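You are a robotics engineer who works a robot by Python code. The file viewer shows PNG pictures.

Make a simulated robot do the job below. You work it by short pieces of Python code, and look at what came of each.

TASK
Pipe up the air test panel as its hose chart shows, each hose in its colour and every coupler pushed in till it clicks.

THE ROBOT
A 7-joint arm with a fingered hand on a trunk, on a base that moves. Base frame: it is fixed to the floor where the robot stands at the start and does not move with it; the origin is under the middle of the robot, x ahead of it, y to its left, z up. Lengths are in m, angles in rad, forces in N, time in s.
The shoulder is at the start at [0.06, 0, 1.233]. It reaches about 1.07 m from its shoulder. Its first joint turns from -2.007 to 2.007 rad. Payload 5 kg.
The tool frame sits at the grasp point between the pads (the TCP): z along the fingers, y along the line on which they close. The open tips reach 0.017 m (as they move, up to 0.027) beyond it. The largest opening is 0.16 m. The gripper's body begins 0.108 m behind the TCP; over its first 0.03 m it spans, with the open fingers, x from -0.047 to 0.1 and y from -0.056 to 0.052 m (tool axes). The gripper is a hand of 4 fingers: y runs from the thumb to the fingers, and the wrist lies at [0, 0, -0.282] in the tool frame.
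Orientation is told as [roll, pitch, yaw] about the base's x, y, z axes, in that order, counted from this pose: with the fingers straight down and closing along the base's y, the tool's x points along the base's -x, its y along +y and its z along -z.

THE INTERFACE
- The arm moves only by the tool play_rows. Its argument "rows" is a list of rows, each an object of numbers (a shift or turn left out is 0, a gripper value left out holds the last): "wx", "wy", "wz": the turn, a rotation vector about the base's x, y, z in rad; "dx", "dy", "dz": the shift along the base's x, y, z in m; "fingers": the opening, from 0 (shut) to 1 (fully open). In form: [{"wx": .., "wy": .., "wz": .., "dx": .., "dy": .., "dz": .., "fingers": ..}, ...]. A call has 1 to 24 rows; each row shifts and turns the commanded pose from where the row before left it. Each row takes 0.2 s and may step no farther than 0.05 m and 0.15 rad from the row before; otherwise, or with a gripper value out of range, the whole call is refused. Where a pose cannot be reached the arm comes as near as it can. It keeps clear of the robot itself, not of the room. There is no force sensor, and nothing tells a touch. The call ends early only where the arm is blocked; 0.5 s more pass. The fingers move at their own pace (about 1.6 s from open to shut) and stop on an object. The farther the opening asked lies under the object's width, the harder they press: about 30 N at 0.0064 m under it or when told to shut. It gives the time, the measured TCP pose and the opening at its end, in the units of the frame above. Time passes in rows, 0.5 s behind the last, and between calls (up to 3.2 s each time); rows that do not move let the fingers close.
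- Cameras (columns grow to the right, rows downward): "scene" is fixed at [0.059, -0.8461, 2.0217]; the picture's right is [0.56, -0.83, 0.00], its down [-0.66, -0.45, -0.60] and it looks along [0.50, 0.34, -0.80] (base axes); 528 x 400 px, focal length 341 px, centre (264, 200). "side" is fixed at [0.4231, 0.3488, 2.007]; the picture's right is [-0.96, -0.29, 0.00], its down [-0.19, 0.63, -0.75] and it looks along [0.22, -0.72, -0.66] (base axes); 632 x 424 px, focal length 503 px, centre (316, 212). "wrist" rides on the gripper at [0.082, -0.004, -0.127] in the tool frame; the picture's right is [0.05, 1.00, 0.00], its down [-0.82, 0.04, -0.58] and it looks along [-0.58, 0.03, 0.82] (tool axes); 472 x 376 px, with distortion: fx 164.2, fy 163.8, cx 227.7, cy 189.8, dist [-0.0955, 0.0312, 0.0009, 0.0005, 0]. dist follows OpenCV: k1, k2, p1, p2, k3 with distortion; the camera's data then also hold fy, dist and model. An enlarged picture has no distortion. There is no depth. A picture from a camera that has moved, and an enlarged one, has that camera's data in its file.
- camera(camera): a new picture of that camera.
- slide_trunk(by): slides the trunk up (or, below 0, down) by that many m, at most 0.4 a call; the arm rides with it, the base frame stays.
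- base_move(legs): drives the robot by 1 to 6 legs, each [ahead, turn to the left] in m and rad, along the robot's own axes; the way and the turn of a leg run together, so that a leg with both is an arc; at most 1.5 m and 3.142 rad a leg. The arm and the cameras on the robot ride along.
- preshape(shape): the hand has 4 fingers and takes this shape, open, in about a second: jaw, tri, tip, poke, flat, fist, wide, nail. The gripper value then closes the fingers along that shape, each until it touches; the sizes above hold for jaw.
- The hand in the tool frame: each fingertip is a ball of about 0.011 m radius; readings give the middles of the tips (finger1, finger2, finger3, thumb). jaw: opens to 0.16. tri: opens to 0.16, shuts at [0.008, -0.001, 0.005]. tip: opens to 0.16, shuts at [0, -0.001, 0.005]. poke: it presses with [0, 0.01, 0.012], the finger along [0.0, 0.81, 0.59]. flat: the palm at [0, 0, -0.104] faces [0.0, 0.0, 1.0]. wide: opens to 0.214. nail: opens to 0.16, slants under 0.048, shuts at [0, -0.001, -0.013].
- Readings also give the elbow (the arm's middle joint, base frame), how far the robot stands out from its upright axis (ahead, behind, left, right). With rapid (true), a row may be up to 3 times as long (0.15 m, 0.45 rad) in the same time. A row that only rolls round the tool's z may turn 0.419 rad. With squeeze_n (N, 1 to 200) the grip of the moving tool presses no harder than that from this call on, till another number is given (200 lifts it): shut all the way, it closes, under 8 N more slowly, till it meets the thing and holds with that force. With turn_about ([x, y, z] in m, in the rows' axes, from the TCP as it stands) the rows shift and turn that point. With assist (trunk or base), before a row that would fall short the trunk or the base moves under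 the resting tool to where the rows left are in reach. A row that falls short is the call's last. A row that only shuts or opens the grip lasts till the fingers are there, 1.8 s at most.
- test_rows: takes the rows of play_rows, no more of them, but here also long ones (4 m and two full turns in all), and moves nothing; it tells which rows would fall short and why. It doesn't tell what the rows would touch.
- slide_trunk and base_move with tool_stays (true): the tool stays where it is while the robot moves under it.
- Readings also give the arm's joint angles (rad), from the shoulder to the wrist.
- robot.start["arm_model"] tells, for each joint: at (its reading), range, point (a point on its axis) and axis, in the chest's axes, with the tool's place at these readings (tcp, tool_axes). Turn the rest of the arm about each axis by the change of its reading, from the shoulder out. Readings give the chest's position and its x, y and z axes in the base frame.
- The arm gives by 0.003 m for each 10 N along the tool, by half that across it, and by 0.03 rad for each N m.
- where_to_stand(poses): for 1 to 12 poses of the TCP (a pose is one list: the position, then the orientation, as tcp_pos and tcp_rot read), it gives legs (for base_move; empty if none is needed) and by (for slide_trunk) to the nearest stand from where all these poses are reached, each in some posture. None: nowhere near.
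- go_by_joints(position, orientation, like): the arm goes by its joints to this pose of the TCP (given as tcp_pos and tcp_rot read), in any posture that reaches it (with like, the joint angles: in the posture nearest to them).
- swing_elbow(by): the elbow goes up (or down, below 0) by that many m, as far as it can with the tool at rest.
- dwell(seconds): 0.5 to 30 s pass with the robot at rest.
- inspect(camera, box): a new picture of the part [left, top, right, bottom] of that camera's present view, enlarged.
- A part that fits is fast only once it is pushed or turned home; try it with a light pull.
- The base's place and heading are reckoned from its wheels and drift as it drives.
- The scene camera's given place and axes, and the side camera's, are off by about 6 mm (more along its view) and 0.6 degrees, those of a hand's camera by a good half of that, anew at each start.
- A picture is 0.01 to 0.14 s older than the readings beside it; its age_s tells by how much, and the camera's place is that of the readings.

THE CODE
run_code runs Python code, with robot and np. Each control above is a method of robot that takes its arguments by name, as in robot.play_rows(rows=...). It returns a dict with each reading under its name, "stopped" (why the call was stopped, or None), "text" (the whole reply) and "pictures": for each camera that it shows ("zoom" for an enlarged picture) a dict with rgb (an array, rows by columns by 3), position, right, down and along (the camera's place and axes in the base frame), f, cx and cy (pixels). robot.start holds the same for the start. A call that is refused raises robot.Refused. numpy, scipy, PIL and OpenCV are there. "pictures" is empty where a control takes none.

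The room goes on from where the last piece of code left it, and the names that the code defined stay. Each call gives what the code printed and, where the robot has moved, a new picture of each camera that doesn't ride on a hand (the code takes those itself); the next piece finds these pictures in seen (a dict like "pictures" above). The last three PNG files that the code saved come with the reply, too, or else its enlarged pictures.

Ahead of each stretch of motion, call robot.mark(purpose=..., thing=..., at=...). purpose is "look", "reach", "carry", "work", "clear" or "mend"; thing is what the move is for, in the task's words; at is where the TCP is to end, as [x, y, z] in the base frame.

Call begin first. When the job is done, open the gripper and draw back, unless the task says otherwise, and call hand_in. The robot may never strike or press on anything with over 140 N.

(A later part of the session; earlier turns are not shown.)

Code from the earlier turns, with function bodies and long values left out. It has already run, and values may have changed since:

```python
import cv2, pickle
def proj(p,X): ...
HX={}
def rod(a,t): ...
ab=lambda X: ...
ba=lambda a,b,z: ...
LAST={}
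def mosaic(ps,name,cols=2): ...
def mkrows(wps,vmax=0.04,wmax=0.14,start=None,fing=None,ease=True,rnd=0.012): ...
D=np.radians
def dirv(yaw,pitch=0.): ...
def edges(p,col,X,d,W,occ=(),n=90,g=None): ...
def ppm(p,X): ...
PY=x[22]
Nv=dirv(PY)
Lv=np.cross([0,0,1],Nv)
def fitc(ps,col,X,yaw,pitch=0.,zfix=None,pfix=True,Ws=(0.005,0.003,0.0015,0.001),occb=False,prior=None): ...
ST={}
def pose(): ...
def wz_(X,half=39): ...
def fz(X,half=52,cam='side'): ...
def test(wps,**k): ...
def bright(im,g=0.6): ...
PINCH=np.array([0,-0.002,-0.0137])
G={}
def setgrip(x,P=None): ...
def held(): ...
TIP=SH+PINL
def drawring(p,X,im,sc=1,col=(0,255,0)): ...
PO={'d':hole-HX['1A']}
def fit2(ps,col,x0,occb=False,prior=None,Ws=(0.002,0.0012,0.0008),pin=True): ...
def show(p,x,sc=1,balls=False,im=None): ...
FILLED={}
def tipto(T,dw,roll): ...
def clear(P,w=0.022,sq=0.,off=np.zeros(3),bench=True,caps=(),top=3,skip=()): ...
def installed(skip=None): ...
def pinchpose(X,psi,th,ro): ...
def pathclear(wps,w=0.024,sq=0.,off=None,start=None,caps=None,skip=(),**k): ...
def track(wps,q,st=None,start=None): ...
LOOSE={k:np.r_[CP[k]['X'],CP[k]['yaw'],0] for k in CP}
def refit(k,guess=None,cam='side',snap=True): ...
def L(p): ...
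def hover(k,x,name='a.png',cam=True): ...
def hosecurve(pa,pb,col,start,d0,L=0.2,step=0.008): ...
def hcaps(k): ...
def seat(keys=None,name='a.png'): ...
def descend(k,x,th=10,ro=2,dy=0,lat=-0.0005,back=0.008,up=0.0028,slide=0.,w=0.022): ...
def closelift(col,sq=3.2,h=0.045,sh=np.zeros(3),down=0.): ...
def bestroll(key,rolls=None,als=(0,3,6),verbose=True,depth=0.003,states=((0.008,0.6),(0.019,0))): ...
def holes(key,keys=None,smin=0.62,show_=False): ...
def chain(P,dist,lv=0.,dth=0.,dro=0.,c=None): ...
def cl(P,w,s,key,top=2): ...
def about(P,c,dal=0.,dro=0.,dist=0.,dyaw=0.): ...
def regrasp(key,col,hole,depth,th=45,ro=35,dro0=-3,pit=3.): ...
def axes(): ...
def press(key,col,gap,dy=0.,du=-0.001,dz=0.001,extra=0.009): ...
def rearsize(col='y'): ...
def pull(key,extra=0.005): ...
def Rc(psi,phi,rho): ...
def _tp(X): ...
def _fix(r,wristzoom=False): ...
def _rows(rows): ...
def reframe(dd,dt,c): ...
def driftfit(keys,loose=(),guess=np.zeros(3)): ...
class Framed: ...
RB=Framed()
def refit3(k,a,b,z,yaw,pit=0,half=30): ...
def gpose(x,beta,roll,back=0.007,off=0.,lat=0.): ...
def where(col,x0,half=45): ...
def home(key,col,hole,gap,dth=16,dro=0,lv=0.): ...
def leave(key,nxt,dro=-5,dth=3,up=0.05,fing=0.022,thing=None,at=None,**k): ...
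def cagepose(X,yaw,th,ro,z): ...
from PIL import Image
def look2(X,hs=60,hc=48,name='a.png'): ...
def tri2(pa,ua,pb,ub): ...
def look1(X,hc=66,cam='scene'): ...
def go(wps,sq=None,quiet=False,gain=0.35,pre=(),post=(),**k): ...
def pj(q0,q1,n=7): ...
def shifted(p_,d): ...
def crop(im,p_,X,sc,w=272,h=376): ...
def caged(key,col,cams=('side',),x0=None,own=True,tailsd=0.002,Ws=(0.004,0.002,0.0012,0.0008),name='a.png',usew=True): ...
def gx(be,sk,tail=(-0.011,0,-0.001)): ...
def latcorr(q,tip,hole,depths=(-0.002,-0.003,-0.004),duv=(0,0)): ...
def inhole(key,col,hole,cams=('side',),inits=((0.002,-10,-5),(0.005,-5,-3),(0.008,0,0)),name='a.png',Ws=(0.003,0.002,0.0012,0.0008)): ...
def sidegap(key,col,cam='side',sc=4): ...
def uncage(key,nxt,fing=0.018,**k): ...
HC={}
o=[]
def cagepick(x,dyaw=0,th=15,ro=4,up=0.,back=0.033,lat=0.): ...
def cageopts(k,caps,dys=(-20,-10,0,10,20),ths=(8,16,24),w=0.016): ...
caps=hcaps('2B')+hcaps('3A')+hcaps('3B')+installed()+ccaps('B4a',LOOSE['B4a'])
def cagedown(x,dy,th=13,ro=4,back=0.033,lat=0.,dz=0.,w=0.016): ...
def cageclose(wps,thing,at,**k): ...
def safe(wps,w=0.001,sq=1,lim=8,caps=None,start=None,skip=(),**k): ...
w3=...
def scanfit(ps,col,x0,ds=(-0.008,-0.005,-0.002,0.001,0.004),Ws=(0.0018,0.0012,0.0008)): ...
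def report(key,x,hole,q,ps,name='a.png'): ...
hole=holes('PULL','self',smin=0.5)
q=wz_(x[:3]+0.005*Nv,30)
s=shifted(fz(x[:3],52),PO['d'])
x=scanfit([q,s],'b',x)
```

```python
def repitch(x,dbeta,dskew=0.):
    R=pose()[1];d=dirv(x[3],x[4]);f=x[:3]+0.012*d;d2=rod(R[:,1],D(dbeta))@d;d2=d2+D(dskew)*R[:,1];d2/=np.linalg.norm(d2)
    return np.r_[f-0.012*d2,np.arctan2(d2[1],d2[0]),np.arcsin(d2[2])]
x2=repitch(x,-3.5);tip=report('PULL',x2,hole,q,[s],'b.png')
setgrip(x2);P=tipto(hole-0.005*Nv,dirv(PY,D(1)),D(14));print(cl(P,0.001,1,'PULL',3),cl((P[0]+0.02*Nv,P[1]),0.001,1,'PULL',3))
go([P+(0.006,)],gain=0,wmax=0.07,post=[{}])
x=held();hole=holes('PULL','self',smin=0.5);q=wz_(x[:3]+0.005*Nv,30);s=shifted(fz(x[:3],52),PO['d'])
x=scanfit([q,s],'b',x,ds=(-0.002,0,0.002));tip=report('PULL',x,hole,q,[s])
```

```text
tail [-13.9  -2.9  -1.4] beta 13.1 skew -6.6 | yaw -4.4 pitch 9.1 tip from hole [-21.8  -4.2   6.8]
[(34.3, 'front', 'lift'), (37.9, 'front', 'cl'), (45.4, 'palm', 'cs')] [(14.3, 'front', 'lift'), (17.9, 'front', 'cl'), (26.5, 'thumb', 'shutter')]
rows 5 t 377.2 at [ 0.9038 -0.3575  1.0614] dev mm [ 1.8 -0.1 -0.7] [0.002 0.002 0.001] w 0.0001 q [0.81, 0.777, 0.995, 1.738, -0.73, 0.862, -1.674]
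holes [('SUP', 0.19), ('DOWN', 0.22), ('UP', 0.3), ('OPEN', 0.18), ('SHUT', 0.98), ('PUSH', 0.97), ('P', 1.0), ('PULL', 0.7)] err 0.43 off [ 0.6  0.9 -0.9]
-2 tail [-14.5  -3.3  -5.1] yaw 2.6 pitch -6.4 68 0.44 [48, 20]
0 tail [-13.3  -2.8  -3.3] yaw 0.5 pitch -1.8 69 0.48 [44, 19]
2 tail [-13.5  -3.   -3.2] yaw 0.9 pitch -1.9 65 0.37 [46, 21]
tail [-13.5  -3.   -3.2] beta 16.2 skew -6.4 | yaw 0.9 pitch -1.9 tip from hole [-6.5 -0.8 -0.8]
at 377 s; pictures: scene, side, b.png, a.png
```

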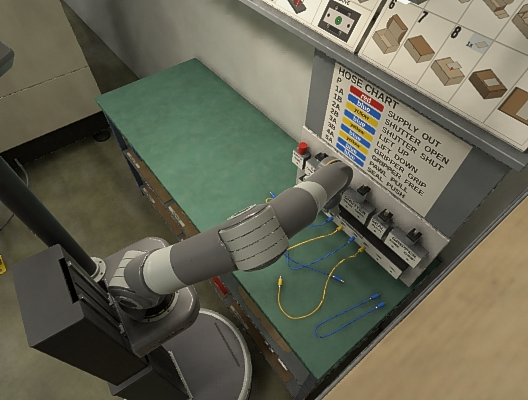

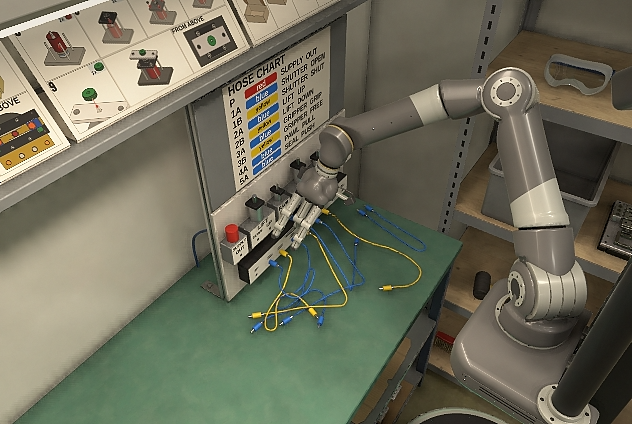

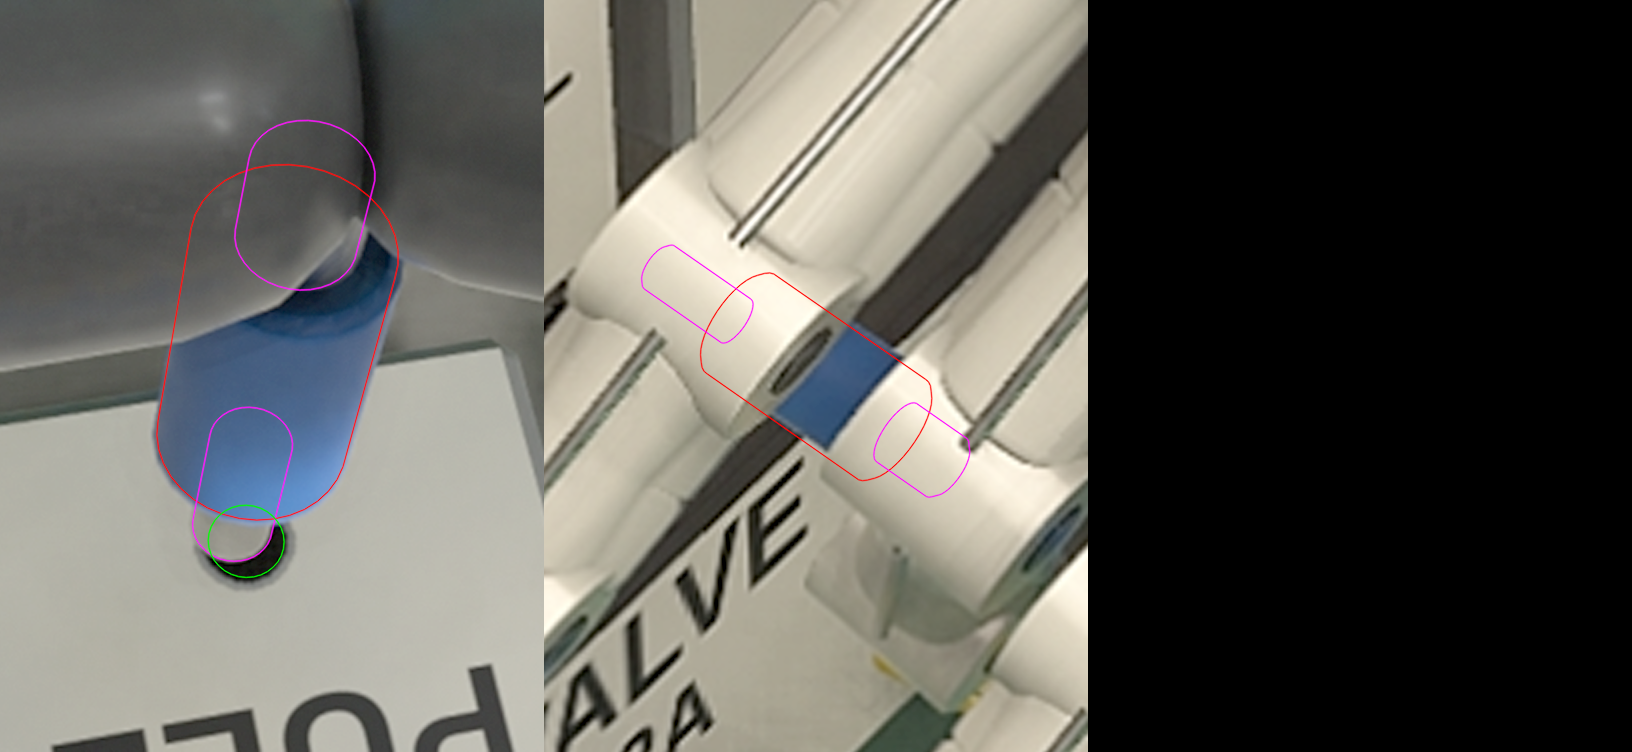

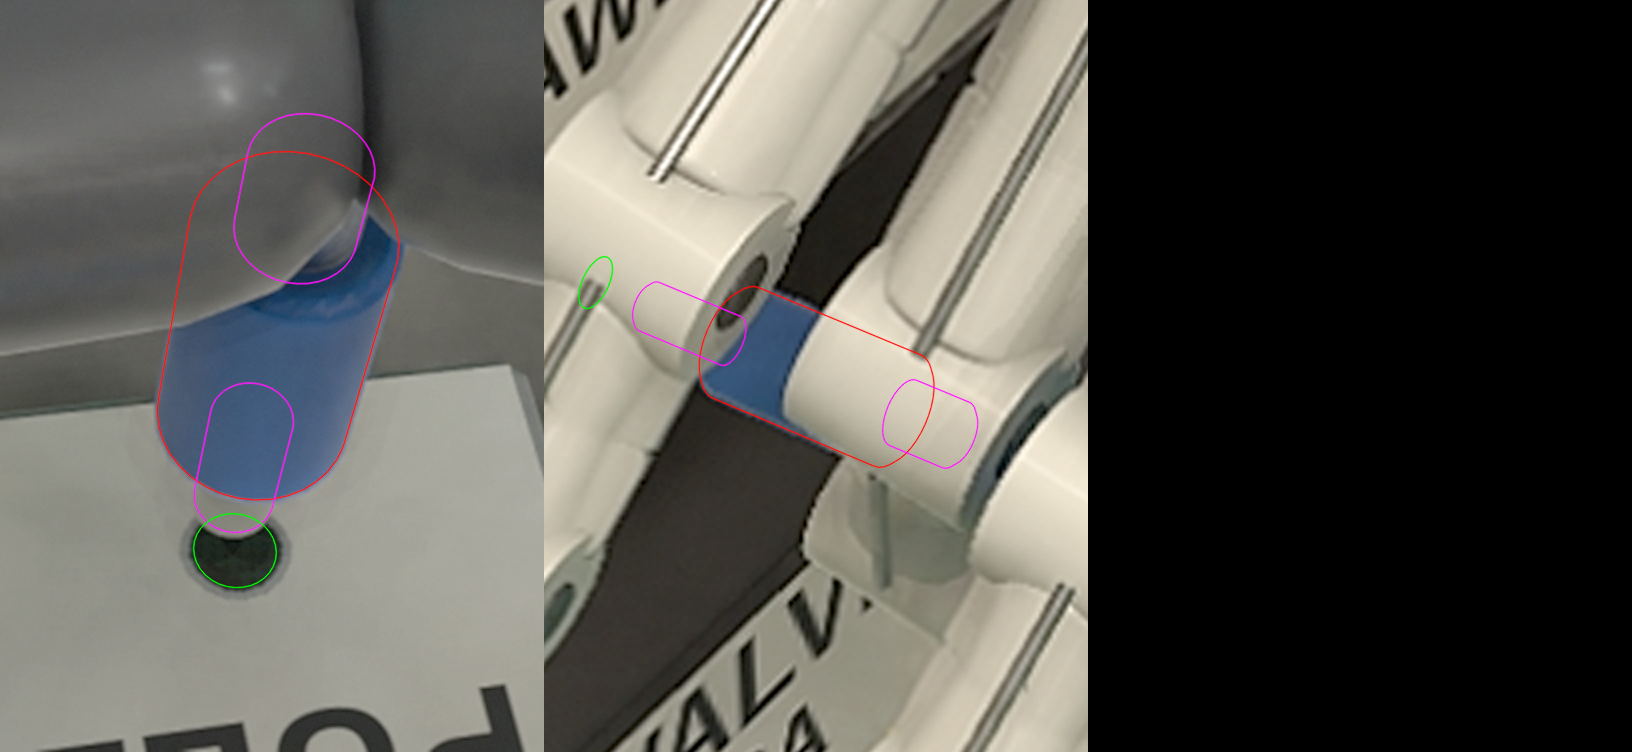

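```python
x=repitch(x,-2);setgrip(x);p,R=pose();RB.mark(purpose='work',thing='blue coupler into socket PAWL PULL',at=L(p+0.02*Nv))
go([(p+ba(0.004,0.0007,0.0006),R,0.003),(p+ba(0.0075,0.0007,0.0006),R,0.002)],gain=0,ease=False,post=[{}])
def mouth(key,col,hole,cam='side',name='a.png'):
    x=held();x[:3]+=ST['dev'][0]*0;q=wz_(x[:3]+0.005*Nv,30);s=shifted(fz(x[:3],52 if cam=='side' else 44,cam),PO['d'])
    d0=x[3:].copy();y,n,e=fitc([q,s],col,x[:3],x[3],x[4],occb=True,pfix=False,Ws=(0.002,0.0012,0.0008),prior=lambda y:np.r_[(y[3:]-d0)/0.015,(y[:3]-x[:3])/0.002])
    tip=report(key,y,hole,q,[s],name);return y,tip
x,tip=mouth('PULL','b',hole)
```

```text
rows 5 t 378.4 at [ 0.9113 -0.3568  1.062 ] dev mm [-0.1 -0.5  0.1] [ 0.002  0.003 -0.001] w 0.0001 q [0.794, 0.785, 0.988, 1.716, -0.735, 0.874, -1.677]
tail [-13.9  -3.1  -3. ] beta 16.5 skew -6.1 | yaw 1.3 pitch -2.2 tip from hole [ 1.4  0.2 -0.5]
at 378 s; pictures: scene, side, a.png
```

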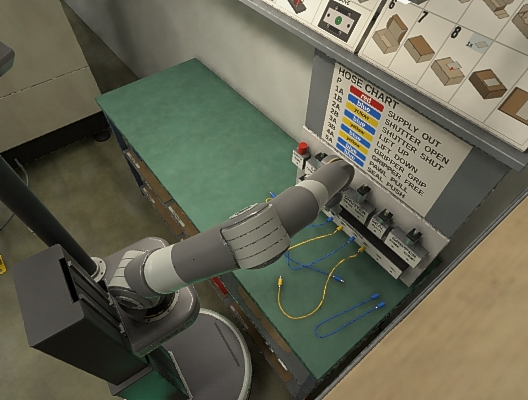

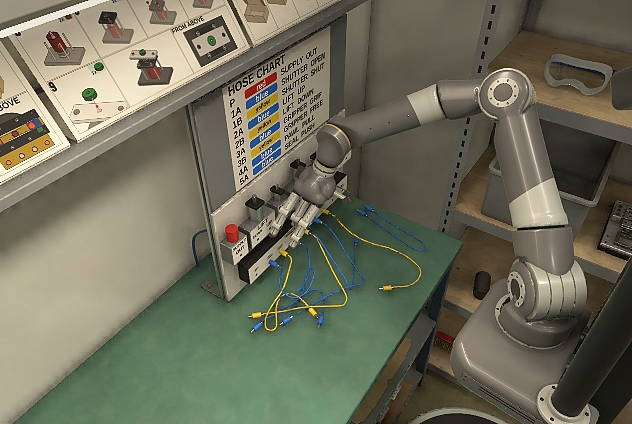

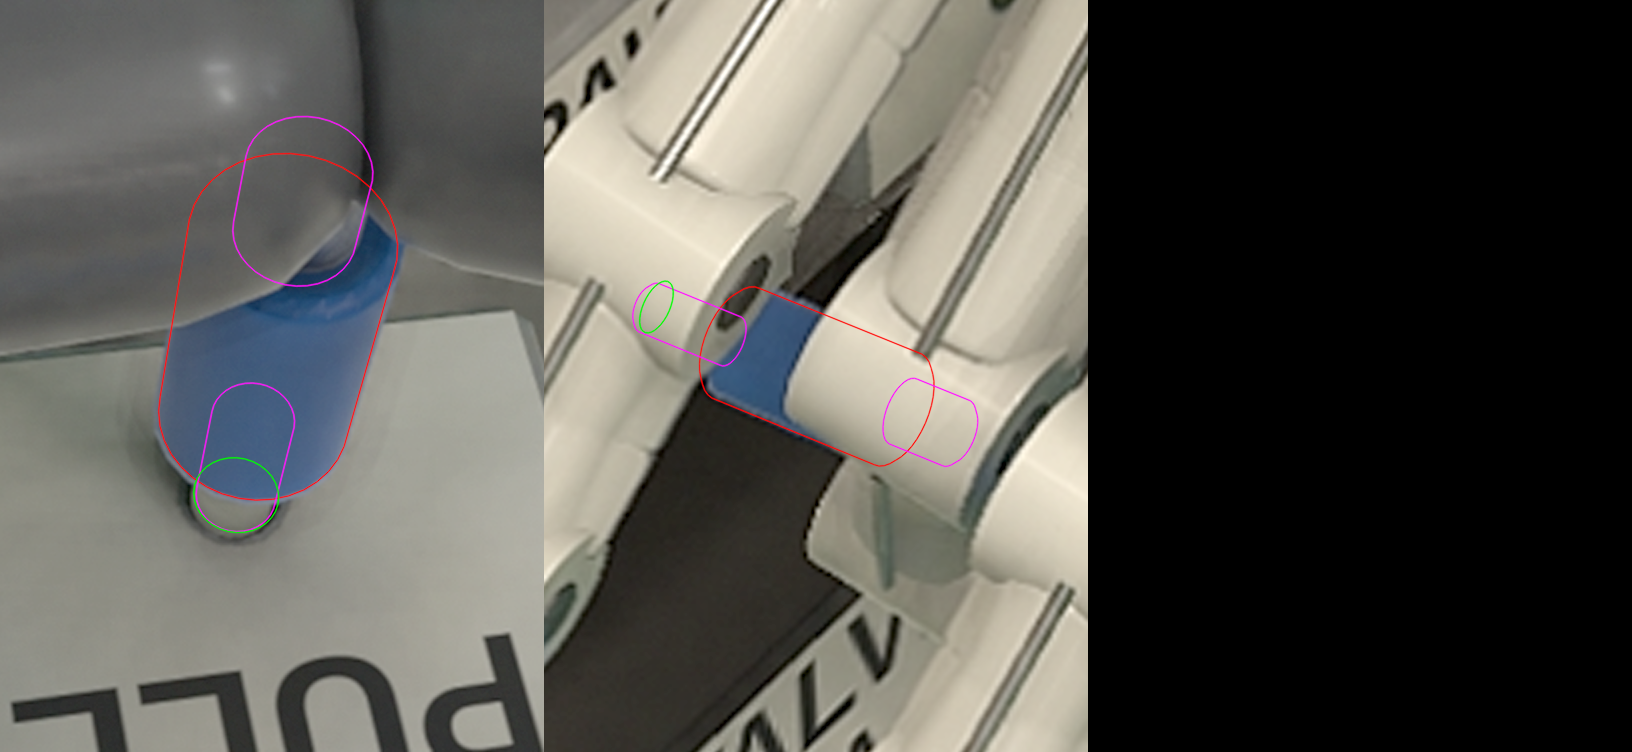

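```python
p,R=pose()
go([(p+ba(0.009,0,0),R,0.003)],gain=0,ease=False,post=[{}])
x,dp=inhole('PULL','b',hole,inits=((0.003,3,-4),(0.005,0,0),(0.008,0,0),(0.005,-4,3)),Ws=(0.002,0.0012,0.0008))
```

```text
rows 4 t 379.4 at [ 0.9203 -0.3568  1.062 ] dev mm [-0.8 -0.4  0.1] [ 0.004  0.004 -0.001] w 0.0001 q [0.775, 0.799, 0.977, 1.686, -0.74, 0.89, -1.684]
depth 5.3 yaw 3.0 pitch 11.4 tail in hand [-9.3 -4.8  0.4] 50 1.24
depth 6.4 yaw 4.4 pitch -2.1 tail in hand [-11.1  -3.8  -5.2] 56 0.45
depth 9.0 yaw -0.7 pitch 1.5 tail in hand [-12.8  -1.8  -0.9] 57 0.33
depth 5.8 yaw 4.0 pitch 11.7 tail in hand [-9.2 -5.3  2.6] 48 0.6
at 379 s; pictures: scene, side, a.png
```

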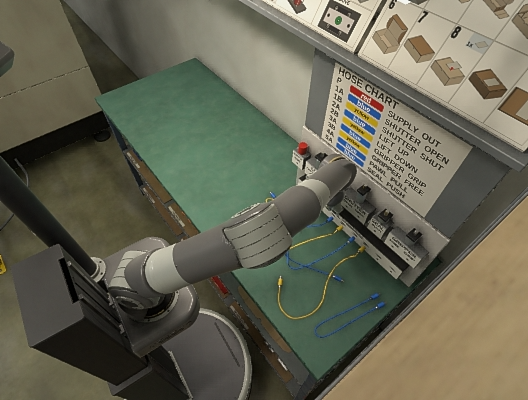

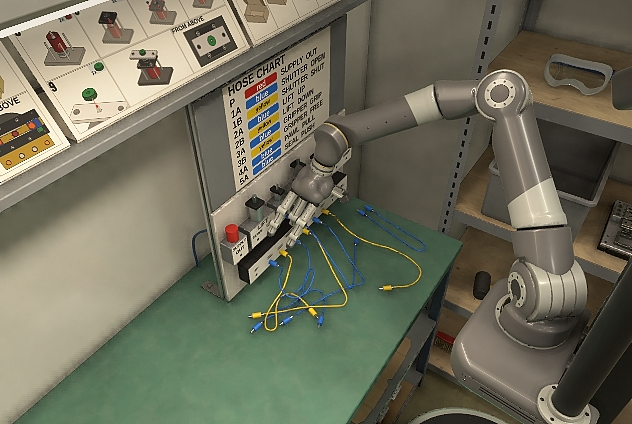

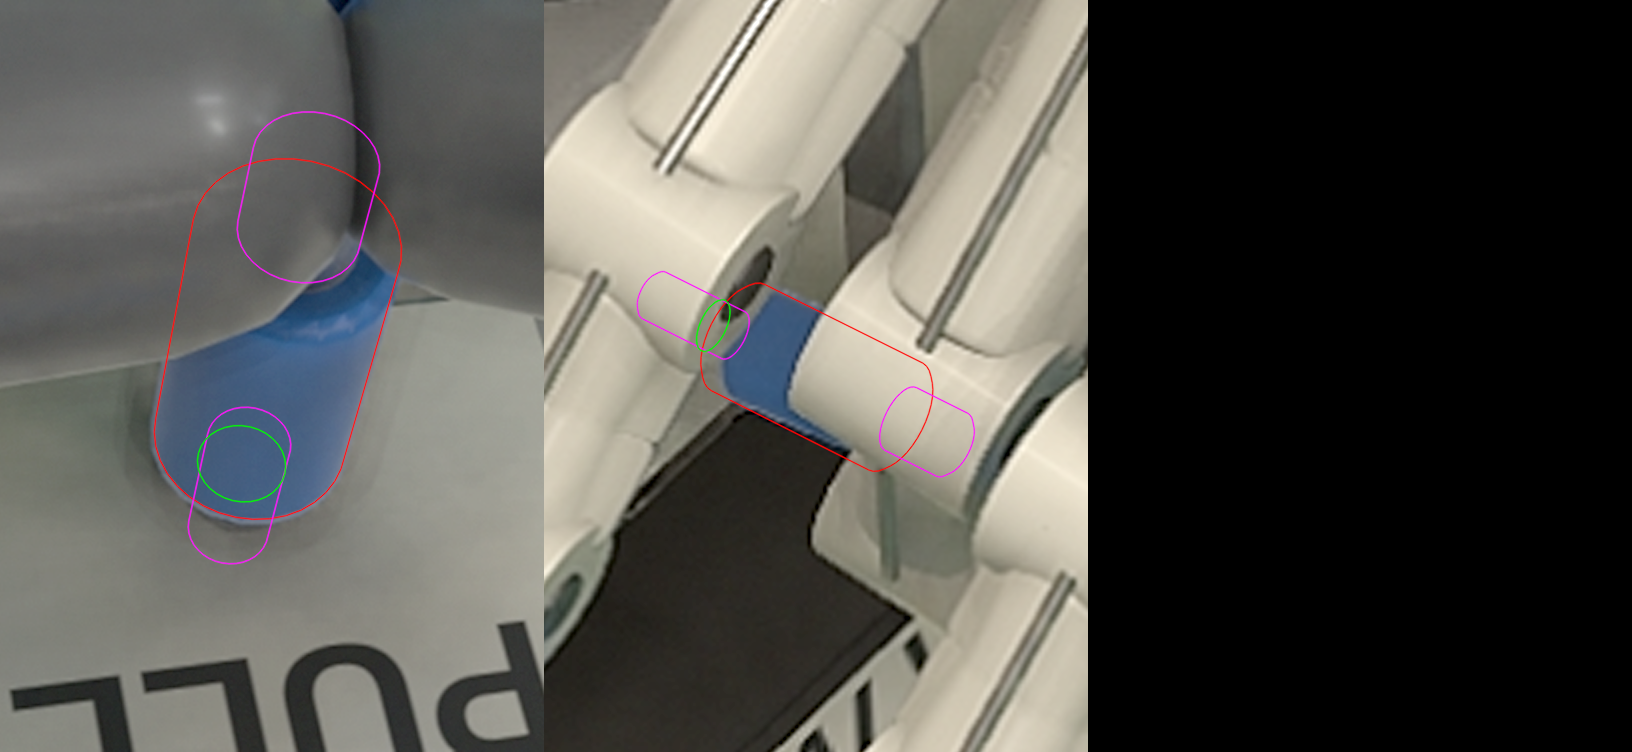

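```python
def yawabout(P,c,dyaw,adv=0.,dlat=np.zeros(3)):
    p,R=P;M=rod(np.array([0,0,1.]),D(dyaw));return c+M@(p-c)+adv*Nv+dlat,M@R
p,R=pose();c=p+R@np.array([-0.009,-0.002,-0.003])
P1=yawabout((p,R),c,3,0.005);P2=yawabout((p,R),c,3,0.013);print(cl(P2,0.001,1,'PULL',3))
go([P1+(0.003,),P2+(0.003,)],gain=0,ease=False,post=[{}]);print(LAST['fingertips'])
i0=sidegap('PULL','b');q=wz_(hole-0.012*Nv,30)
mosaic([i0,crop(bright(show(q,np.r_[hole-0.012*Nv,PY,0],2),.6),q,hole-0.012*Nv,2)],'a.png',2)
```

```text
[(10.6, 'front', 'lift'), (13.4, 'front', 'cl'), (15.4, 'thumb', 'shutter')]
rows 6 t 380.8 at [ 0.9332 -0.3572  1.062 ] dev mm [-6.3 -1.5  0.2] [-0.003  0.004 -0.006] w 0.0001 q [0.756, 0.831, 0.976, 1.637, -0.757, 0.932, -1.751]
[[0.0303, 0.0938, 0.0043], [-0.0002, 0.0083, -0.0099], [-0.0295, 0.0947, 0.005], [-0.0003, -0.0107, -0.013]]
PULL side gap 1.2 38 0.75
at 381 s; pictures: scene, side, a.png
```

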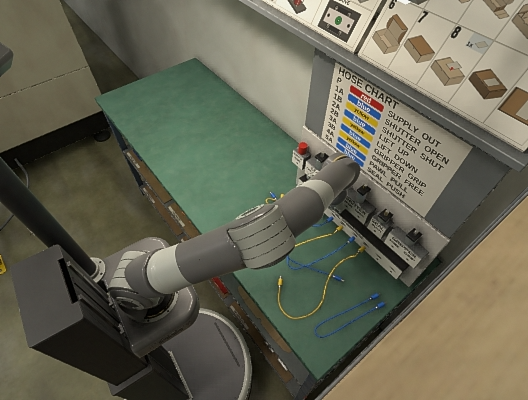

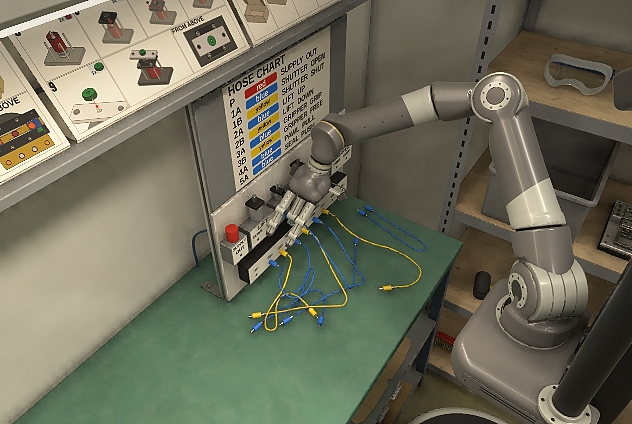

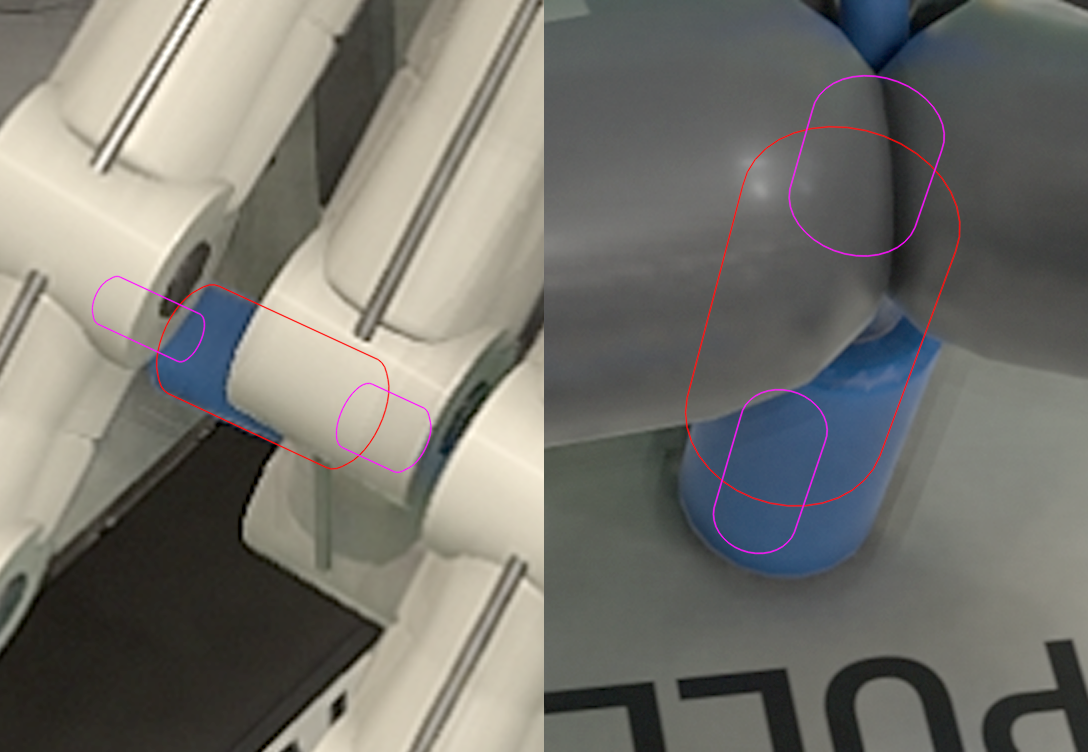

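```python
def cpull(key,col,extra=0.007,cam='side'):
    p,R=pose();give=-ST['dev'][0]@Nv;RB.mark(purpose='work',thing='light pull on the coupler in '+key,at=L(p-(give+extra)*Nv))
    go([(p-(give+extra)*Nv,R,0.0035)],gain=0,ease=False,post=[{}])
    try: i0=sidegap(key,col,cam)
    except ValueError: i0=np.zeros((752,544,3),np.uint8)
    X=HX[key]+PO['d']-0.012*Nv;q=wz_(X+ST['dev'][0]*-1,30);xx=np.r_[X-ST['dev'][0],PY,0]
    mosaic([i0,crop(bright(show(q,xx,2),.6),q,xx[:3],2)],'a.png',2)
cpull('PULL','b')
```

```text
rows 5 t 382.2 at [ 0.92   -0.3572  1.062 ] dev mm [ 2.8 -1.5 -0.3] [-0.005 -0.001 -0.004] w 0.0001 q [0.777, 0.815, 0.986, 1.665, -0.749, 0.913, -1.747]
PULL side gap 4.9 35 0.47
at 382 s; pictures: scene, side, a.png
```

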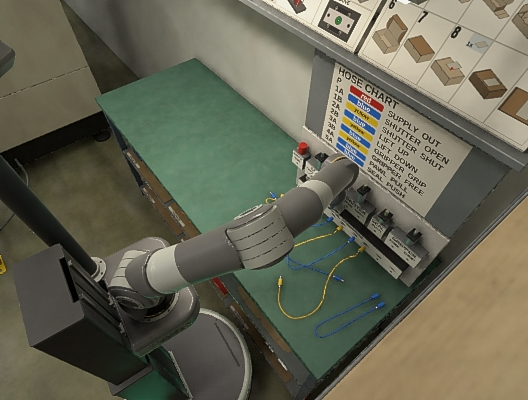

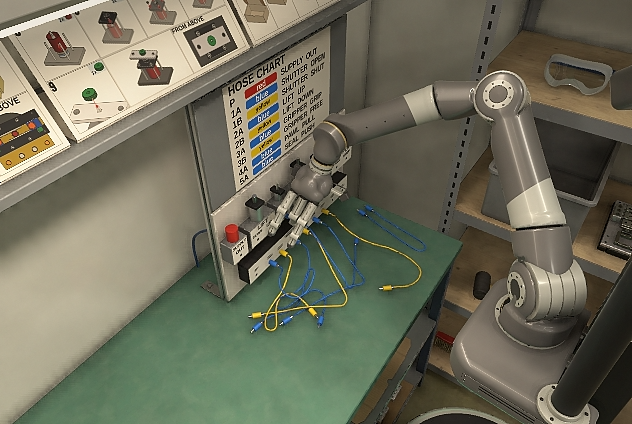

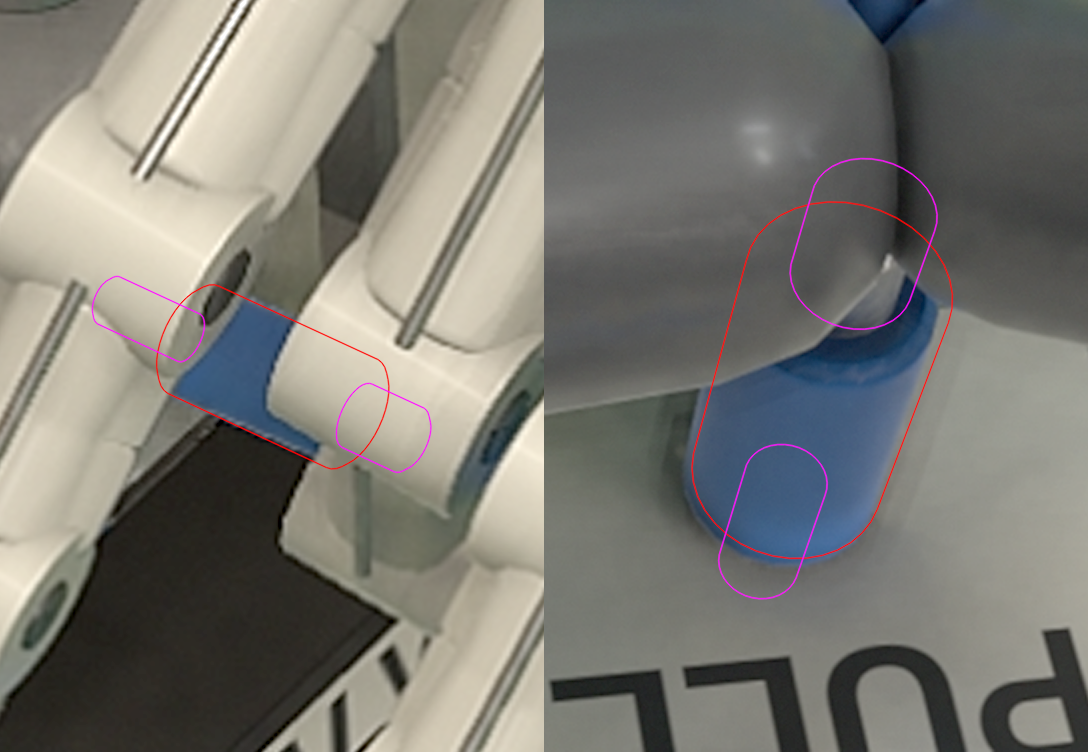

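```python
FILLED['PULL']='b'
uncage('PULL',[pinchpose(ba(0.87,-0.39,1.115),-8,18,10),pinchpose(ba(0.80,-0.50,1.08),-35,15,5)])
seat(['PULL','3B'],'c.png');look2(ba(0.82,-0.48,0.9),60,50)
```

```text
clear 29 [(29.0, 0, 'palm', 'cs'), (29.7, 0, 'thumb', 'shutter'), (34.1, 0, 'front', 'cl'), (44.2, 4, 'front', 'lift')]
10 rows: every row is in reach
rows 12 t 385.1 at [ 0.8047 -0.4998  1.0672] dev mm [ 0.  -1.1  0.6] [ 0.004 -0.003  0.003] w 0.0179 q [0.88, 0.415, 0.749, 2.035, -0.688, 0.661, -1.014]
PULL [(-0.3, 78, 0.52), None, (-0.3, 78, 0.52)]
3B [(0.0, 137, 0.52), (0.3, 75, 0.45), (-0.3, 60, 0.35)]
at 385 s; pictures: scene, side, c.png, a.png, b.png
```

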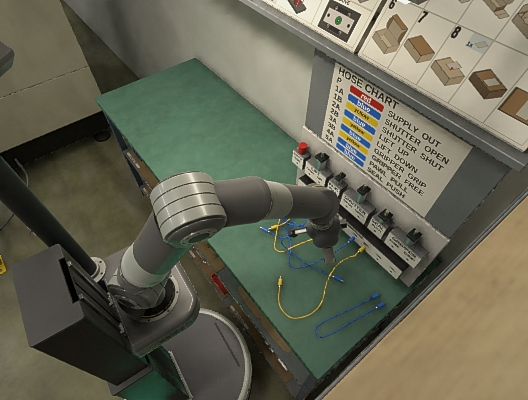

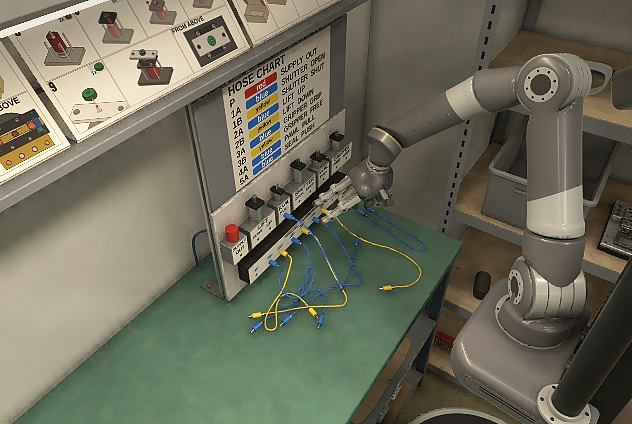

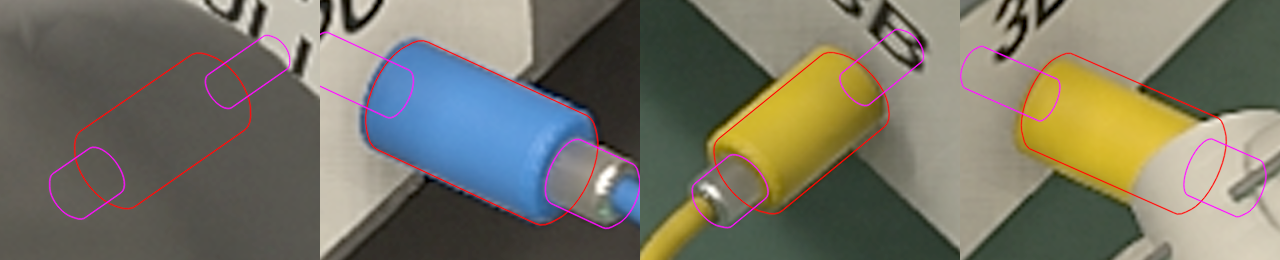

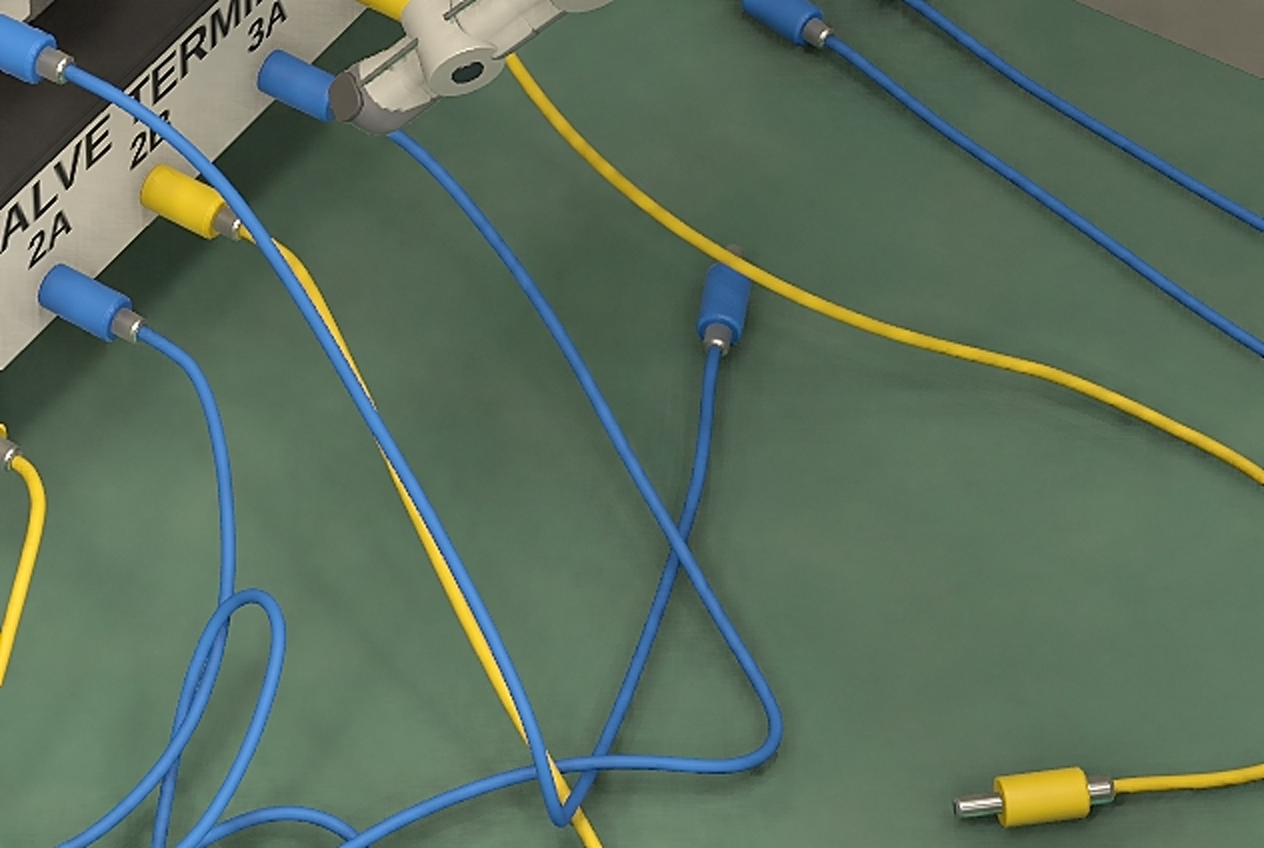

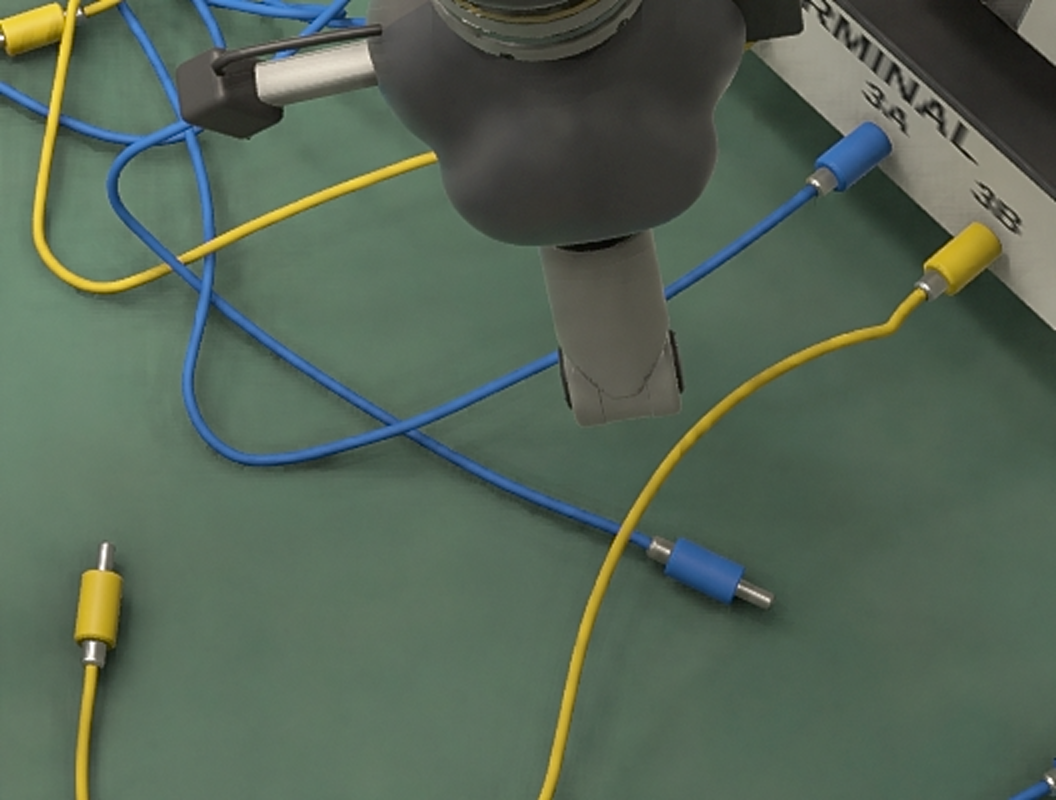

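```python
ims=[refit('B4a',(0.825,-0.556,-70),'scene'),refit('B4a')]
pa=fz(ba(0.84,-0.47,0.9),75);pb=fz(ba(0.84,-0.49,0.9),60,'scene');pw=shifted(wz_(ba(0.86,-0.48,0.9),110),-PO['d'])
HC['3B']=hosecurve(pb,pw,'y',HX['3B']-0.034*Nv,-Nv+[0,0,-0.2],L=0.2)
for k in('2B','3A'): HC[k]=hosecurve(pa,pw,FILLED[k],HX[k]-0.034*Nv,-Nv+[0,0,-0.2],L=0.2)
HC['PULL']=hosecurve(pa,pw,'b',HX['PULL']-0.034*Nv,-Nv+[0,0,-0.2],L=0.25) if False else np.array([ba(0.932,-0.36,1.067),ba(0.89,-0.36,1.05),ba(0.84,-0.355,1.0),ba(0.78,-0.35,0.93)])
for k in('2B','3A','3B'): print(k,np.round([ab(X) for X in HC[k][::4]],3).tolist())
o=[]
for p_ in(pa,pb,pw):
    im=bright(p_['rgb'],.7).copy()
    for k in HC: cv2.polylines(im,[(proj(p_,HC[k])*16).astype(np.int32)],False,(255,0,0),1,cv2.LINE_AA,4)
    o.append(im[:376])
Image.fromarray(np.hstack(o)).save('a.png')
caps=hcaps('2B')+hcaps('3A')+hcaps('3B')+hcaps('PULL');x=LOOSE['B4a'].copy();x[:3]+=PO['d']
for back in(0.033,0.045,0.055,0.065):
    for dy in(-25,-18,-12,-6,0,10,20):
        c=min(clear(cagepick(x,dy,10,4,up,back),0.016,0,PO['d'],caps=caps,bench=False,top=1)[0] for up in(0,0.01,0.02,0.035,0.05,0.07,0.09))
        c2=min(clear(cagepick(x,dy,10,4,up,back),0.016,0,PO['d'],caps=installed(),bench=False,top=1)[0] for up in(0,0.01,0.02,0.035,0.05,0.07,0.09,0.12,0.15,0.18))
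        print(back,dy,(float(c[0]),)+c[1:],(float(c2[0]),)+c2[1:])
```

```text
B4a scene [ 0.8402 -0.5586] -68.6 70 0.4
B4a side [ 0.8398 -0.5576] -66.5 76 0.34
Traceback (most recent call last):
  File "code242", line 4, in <module>
    for k in('2B','3A'): HC[k]=hosecurve(pa,pw,FILLED[k],HX[k]-0.034*Nv,-Nv+[0,0,-0.2],L=0.2)
                               ~~~~~~~~~^^^^^^^^^^^^^^^^^^^^^^^^^^^^^^^^^^^^^^^^^^^^^^^^^^^^^
  File "code123", line 19, in hosecurve
    return np.array(beams[0][1])
                    ~~~~~^^^
IndexError: list index out of range
at 385 s; pictures: 2019_zoom.png, 2021_zoom.png, 2023_zoom.png
```

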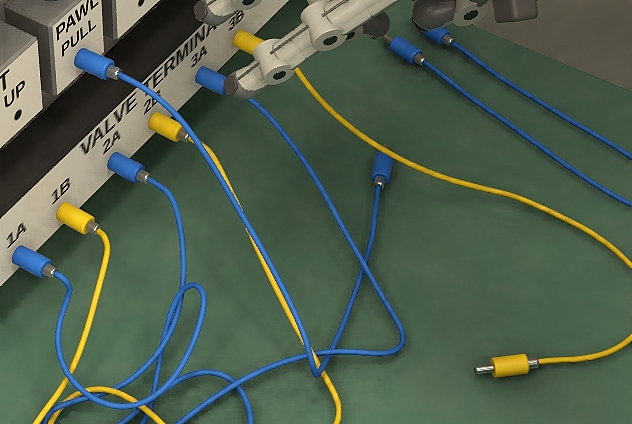

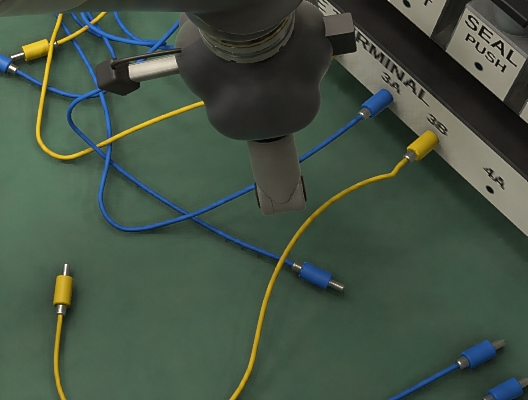

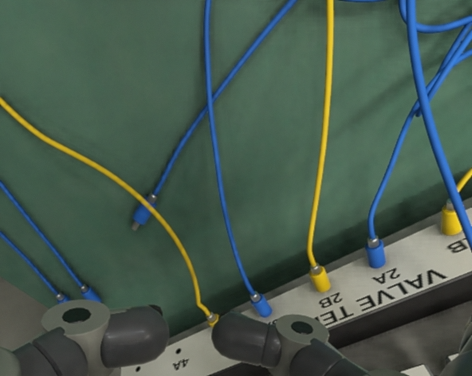

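```python
HC['3A']=hosecurve(pa,pw,'b',HX['3A']-0.034*Nv,-Nv+[0,0,-0.2],L=0.16)
HC['PULL']=np.array([ba(0.932,-0.36,1.067),ba(0.89,-0.36,1.05),ba(0.84,-0.355,1.0),ba(0.78,-0.35,0.93)])
for k in('2B','3A','3B'): print(k,np.round([ab(X) for X in HC[k][::4]],3).tolist())
o=[]
for p_ in(pa,pb,pw):
    im=bright(p_['rgb'],.7).copy()
    for k in HC: cv2.polylines(im,[(proj(p_,HC[k])*16).astype(np.int32)],False,(255,0,0),1,cv2.LINE_AA,4)
    o.append(im[:376])
Image.fromarray(np.hstack(o)).save('a.png')
caps=hcaps('2B')+hcaps('3A')+hcaps('3B')+hcaps('PULL');x=LOOSE['B4a'].copy();x[:3]+=PO['d']
for back in(0.033,0.05,0.062):
    for dy in(-25,-15,-5,5,15,25,35):
        c=min(clear(cagepick(x,dy,10,4,up,back),0.016,0,PO['d'],caps=caps,bench=False,top=1)[0] for up in(0,0.01,0.02,0.035,0.05,0.07,0.09))
        c2=min(clear(cagepick(x,dy,10,4,up,back),0.016,0,PO['d'],caps=installed(),bench=False,top=1)[0] for up in(0,0.01,0.02,0.035,0.05,0.07,0.09,0.12,0.15))
        print(back,dy,(float(c[0]),)+c[1:],(float(c2[0]),)+c2[1:])
```

```text
2B [[0.932, -0.44, 0.948], [0.903, -0.431, 0.94], [0.877, -0.416, 0.929], [0.852, -0.401, 0.916], [0.827, -0.387, 0.902], [0.801, -0.375, 0.888], [0.774, -0.362, 0.876]]
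3A [[0.932, -0.5, 0.948], [0.904, -0.5, 0.934], [0.876, -0.495, 0.92], [0.849, -0.485, 0.904], [0.825, -0.475, 0.886], [0.8, -0.466, 0.869]]
3B [[0.932, -0.55, 0.948], [0.901, -0.546, 0.95], [0.873, -0.536, 0.939], [0.843, -0.534, 0.929], [0.815, -0.54, 0.915], [0.787, -0.551, 0.903], [0.762, -0.567, 0.892]]
0.033 -25 (-11.6, 'rear', 'h3A') (-14.5, 'rear', '3A')
0.033 -15 (-10.3, 'front', 'h3B') (-6.3, 'front', '3B')
0.033 -5 (-7.9, 'finger', 'h3A') (-0.7, 'front', '3A')
0.033 5 (-10.4, 'finger', 'h3A') (-12.2, 'front', '3A')
0.033 15 (-12.7, 'thumb', 'h3B') (2.3, 'front', '3A')
0.033 25 (-10.5, 'finger', 'h3A') (-1.2, 'front', '2B')
0.033 35 (-10.3, 'rear', 'h2B') (6.4, 'front', '2B')
0.05 -25 (-9.3, 'front', 'h3B') (-9.7, 'front', '3B')
0.05 -15 (-11.0, 'finger', 'h3A') (5.0, 'front', '3A')
0.05 -5 (-11.6, 'front', 'h3A') (-15.7, 'front', '3A')
0.05 5 (-9.7, 'finger', 'h3A') (1.6, 'front', '3A')
0.05 15 (-10.9, 'finger', 'h3A') (0.8, 'front', '2B')
0.05 25 (-12.3, 'thumb', 'h3B') (-1.1, 'front', '2B')
0.05 35 (-10.8, 'front', 'h2B') (18.8, 'front', '2B')
0.062 -25 (-9.7, 'finger', 'h3A') (1.2, 'front', '3B')
0.062 -15 (-8.5, 'finger', 'h3A') (-5.7, 'front', '3A')
0.062 -5 (-12.1, 'rear', 'h2B') (-6.3, 'front', '3A')
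0.062 5 (-12.5, 'rear', 'h2B') (10.2, 'front', '2B')
0.062 15 (-8.5, 'finger', 'h3A') (-5.7, 'front', '2B')
0.062 25 (-10.5, 'rear', 'h2B') (7.6, 'front', '2B')
0.062 35 (-13.2, 'rear', 'h2B') (21.7, 'front', '2A')
at 385 s; pictures: a.png
```

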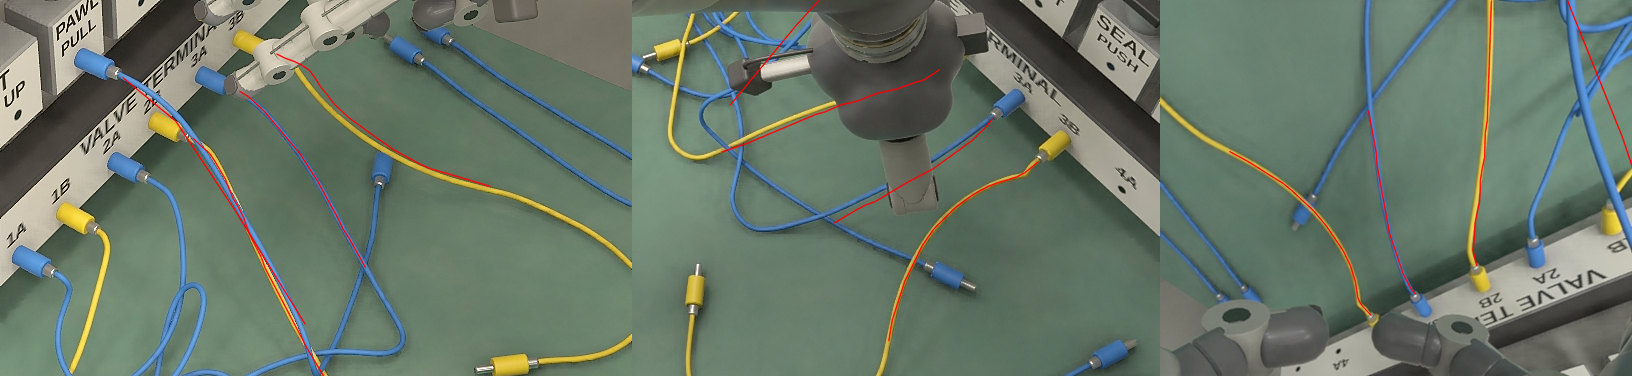

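```python
HC['3A']=np.array([ba(*v) for v in [[0.932,-0.5,0.948],[0.902,-0.497,0.938],[0.874,-0.488,0.926],[0.847,-0.477,0.912],[0.821,-0.467,0.898],[0.795,-0.458,0.884],[0.767,-0.448,0.87]]])
HC['3B']=np.array([ba(*v) for v in [[0.932,-0.55,0.948],[0.903,-0.544,0.939],[0.874,-0.535,0.931],[0.844,-0.534,0.921],[0.816,-0.54,0.909],[0.788,-0.551,0.897],[0.767,-0.57,0.883]]])
caps=hcaps('2B')+hcaps('3A')+hcaps('3B')+hcaps('PULL')
Pe=cagepick(x,-10,10,4);print(ab(Pe[0]+Pe[1]@PINCH))
for a_,b_,yw in((0.79,-0.505,-84),(0.795,-0.508,-82),(0.80,-0.51,-80)):
    W=[pinchpose(ba(a_,b_,0.98),yw,10,4),pinchpose(ba(a_,b_,0.90),yw,10,4)];W2=[cagepick(x,-10,10,4,0.013,0.038),Pe]
    pathclear(W,w=0.016,caps=caps);pathclear(W+W2,w=0.016,skip=('thumb','finger','rear','front'));pathclear(W2,w=0.016,caps=caps,start=W[-1],skip=('thumb','finger','rear','front'))
```

```text
[ 0.8272 -0.5264  0.8745]
clear 32 [(3.8, 31, 'front', 'h3B'), (8.9, 31, 'front', 'h3A'), (13.5, 26, 'rear', 'h2B'), (29.0, 5, 'rear', 'hPULL')]
clear 39 [(13.4, 27, 'front', '3A'), (17.2, 36, 'front', '3B'), (18.3, 26, 'rear', '2B'), (21.2, 36, 'front', 'terminal')]
clear 7 [(-3.6, 6, 'front', 'h3B'), (-1.0, 4, 'finger', 'h3A'), (2.3, 6, 'rear', 'h3A'), (8.9, 0, 'front', 'h3A')]
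clear 31 [(6.2, 30, 'front', 'h3B'), (7.2, 30, 'front', 'h3A'), (11.7, 25, 'rear', 'h2B'), (29.0, 5, 'rear', 'hPULL')]
clear 37 [(8.7, 26, 'front', '3A'), (15.0, 24, 'rear', '2B'), (16.6, 26, 'front', '3B'), (21.2, 34, 'front', 'terminal')]
clear 7 [(-3.6, 6, 'front', 'h3B'), (-1.4, 4, 'finger', 'h3A'), (2.3, 6, 'rear', 'h3A'), (3.9, 4, 'thumb', 'h3B')]
clear 30 [(4.8, 28, 'front', 'h3A'), (9.0, 24, 'rear', 'h2B'), (9.0, 29, 'finger', 'h3A'), (27.3, 19, 'front', 'terminal')]
clear 36 [(3.7, 25, 'front', '3A'), (10.9, 24, 'rear', '2B'), (16.8, 25, 'front', '3B'), (21.1, 33, 'front', 'terminal')]
clear 6 [(-3.6, 5, 'front', 'h3B'), (-1.2, 3, 'finger', 'h3A'), (2.3, 5, 'rear', 'h3A'), (7.8, 0, 'front', 'h3A')]
at 385 s; pictures: none, as the robot has not moved
```

```python
RB.mark(purpose='reach',thing='other end of the blue hose, for 4A',at=L(Pe[0]))
W=[pinchpose(ba(0.785,-0.506,1.0),-80,10,4),pinchpose(ba(0.792,-0.506,0.975),-83,10,4),pinchpose(ba(0.792,-0.506,0.905),-83,10,4)+(0.02,)]
if safe(W,w=0.016,sq=0,lim=5,vmax=0.03):
    go(W,vmax=0.03,fing=0.016,post=[{}])
    x,im=hover('B4a',x);q=wz_(x[:3]+0.02*Lv,80);mosaic([im,bright(q['rgb'],.6)],'a.png',2)
```

```text
clear 32 [(11.1, 28, 'front', '3A'), (16.6, 26, 'rear', '2B'), (18.0, 28, 'front', '3B'), (29.8, 31, 'thumb', 'bench')]
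track [ 0.37  0.73  0.22  1.95 -0.84  0.5   0.1 ] (np.float64(0.0), np.float64(0.53), np.float64(0.11))
12 rows: every row is in reach
rows 13 t 387.8 at [ 0.7951 -0.5083  0.8913] dev mm [-0.3 -0.9 -1.1] [0.004 0.002 0.001] w 0.0163 q [0.407, 0.735, 0.264, 1.953, -0.89, 0.518, 0.129]
hover fit [ 0.8396 -0.559   0.8699] -66.4 31 0.24 shift [-0.8 -2.3  0.1]
at 388 s; pictures: scene, side, a.png
```

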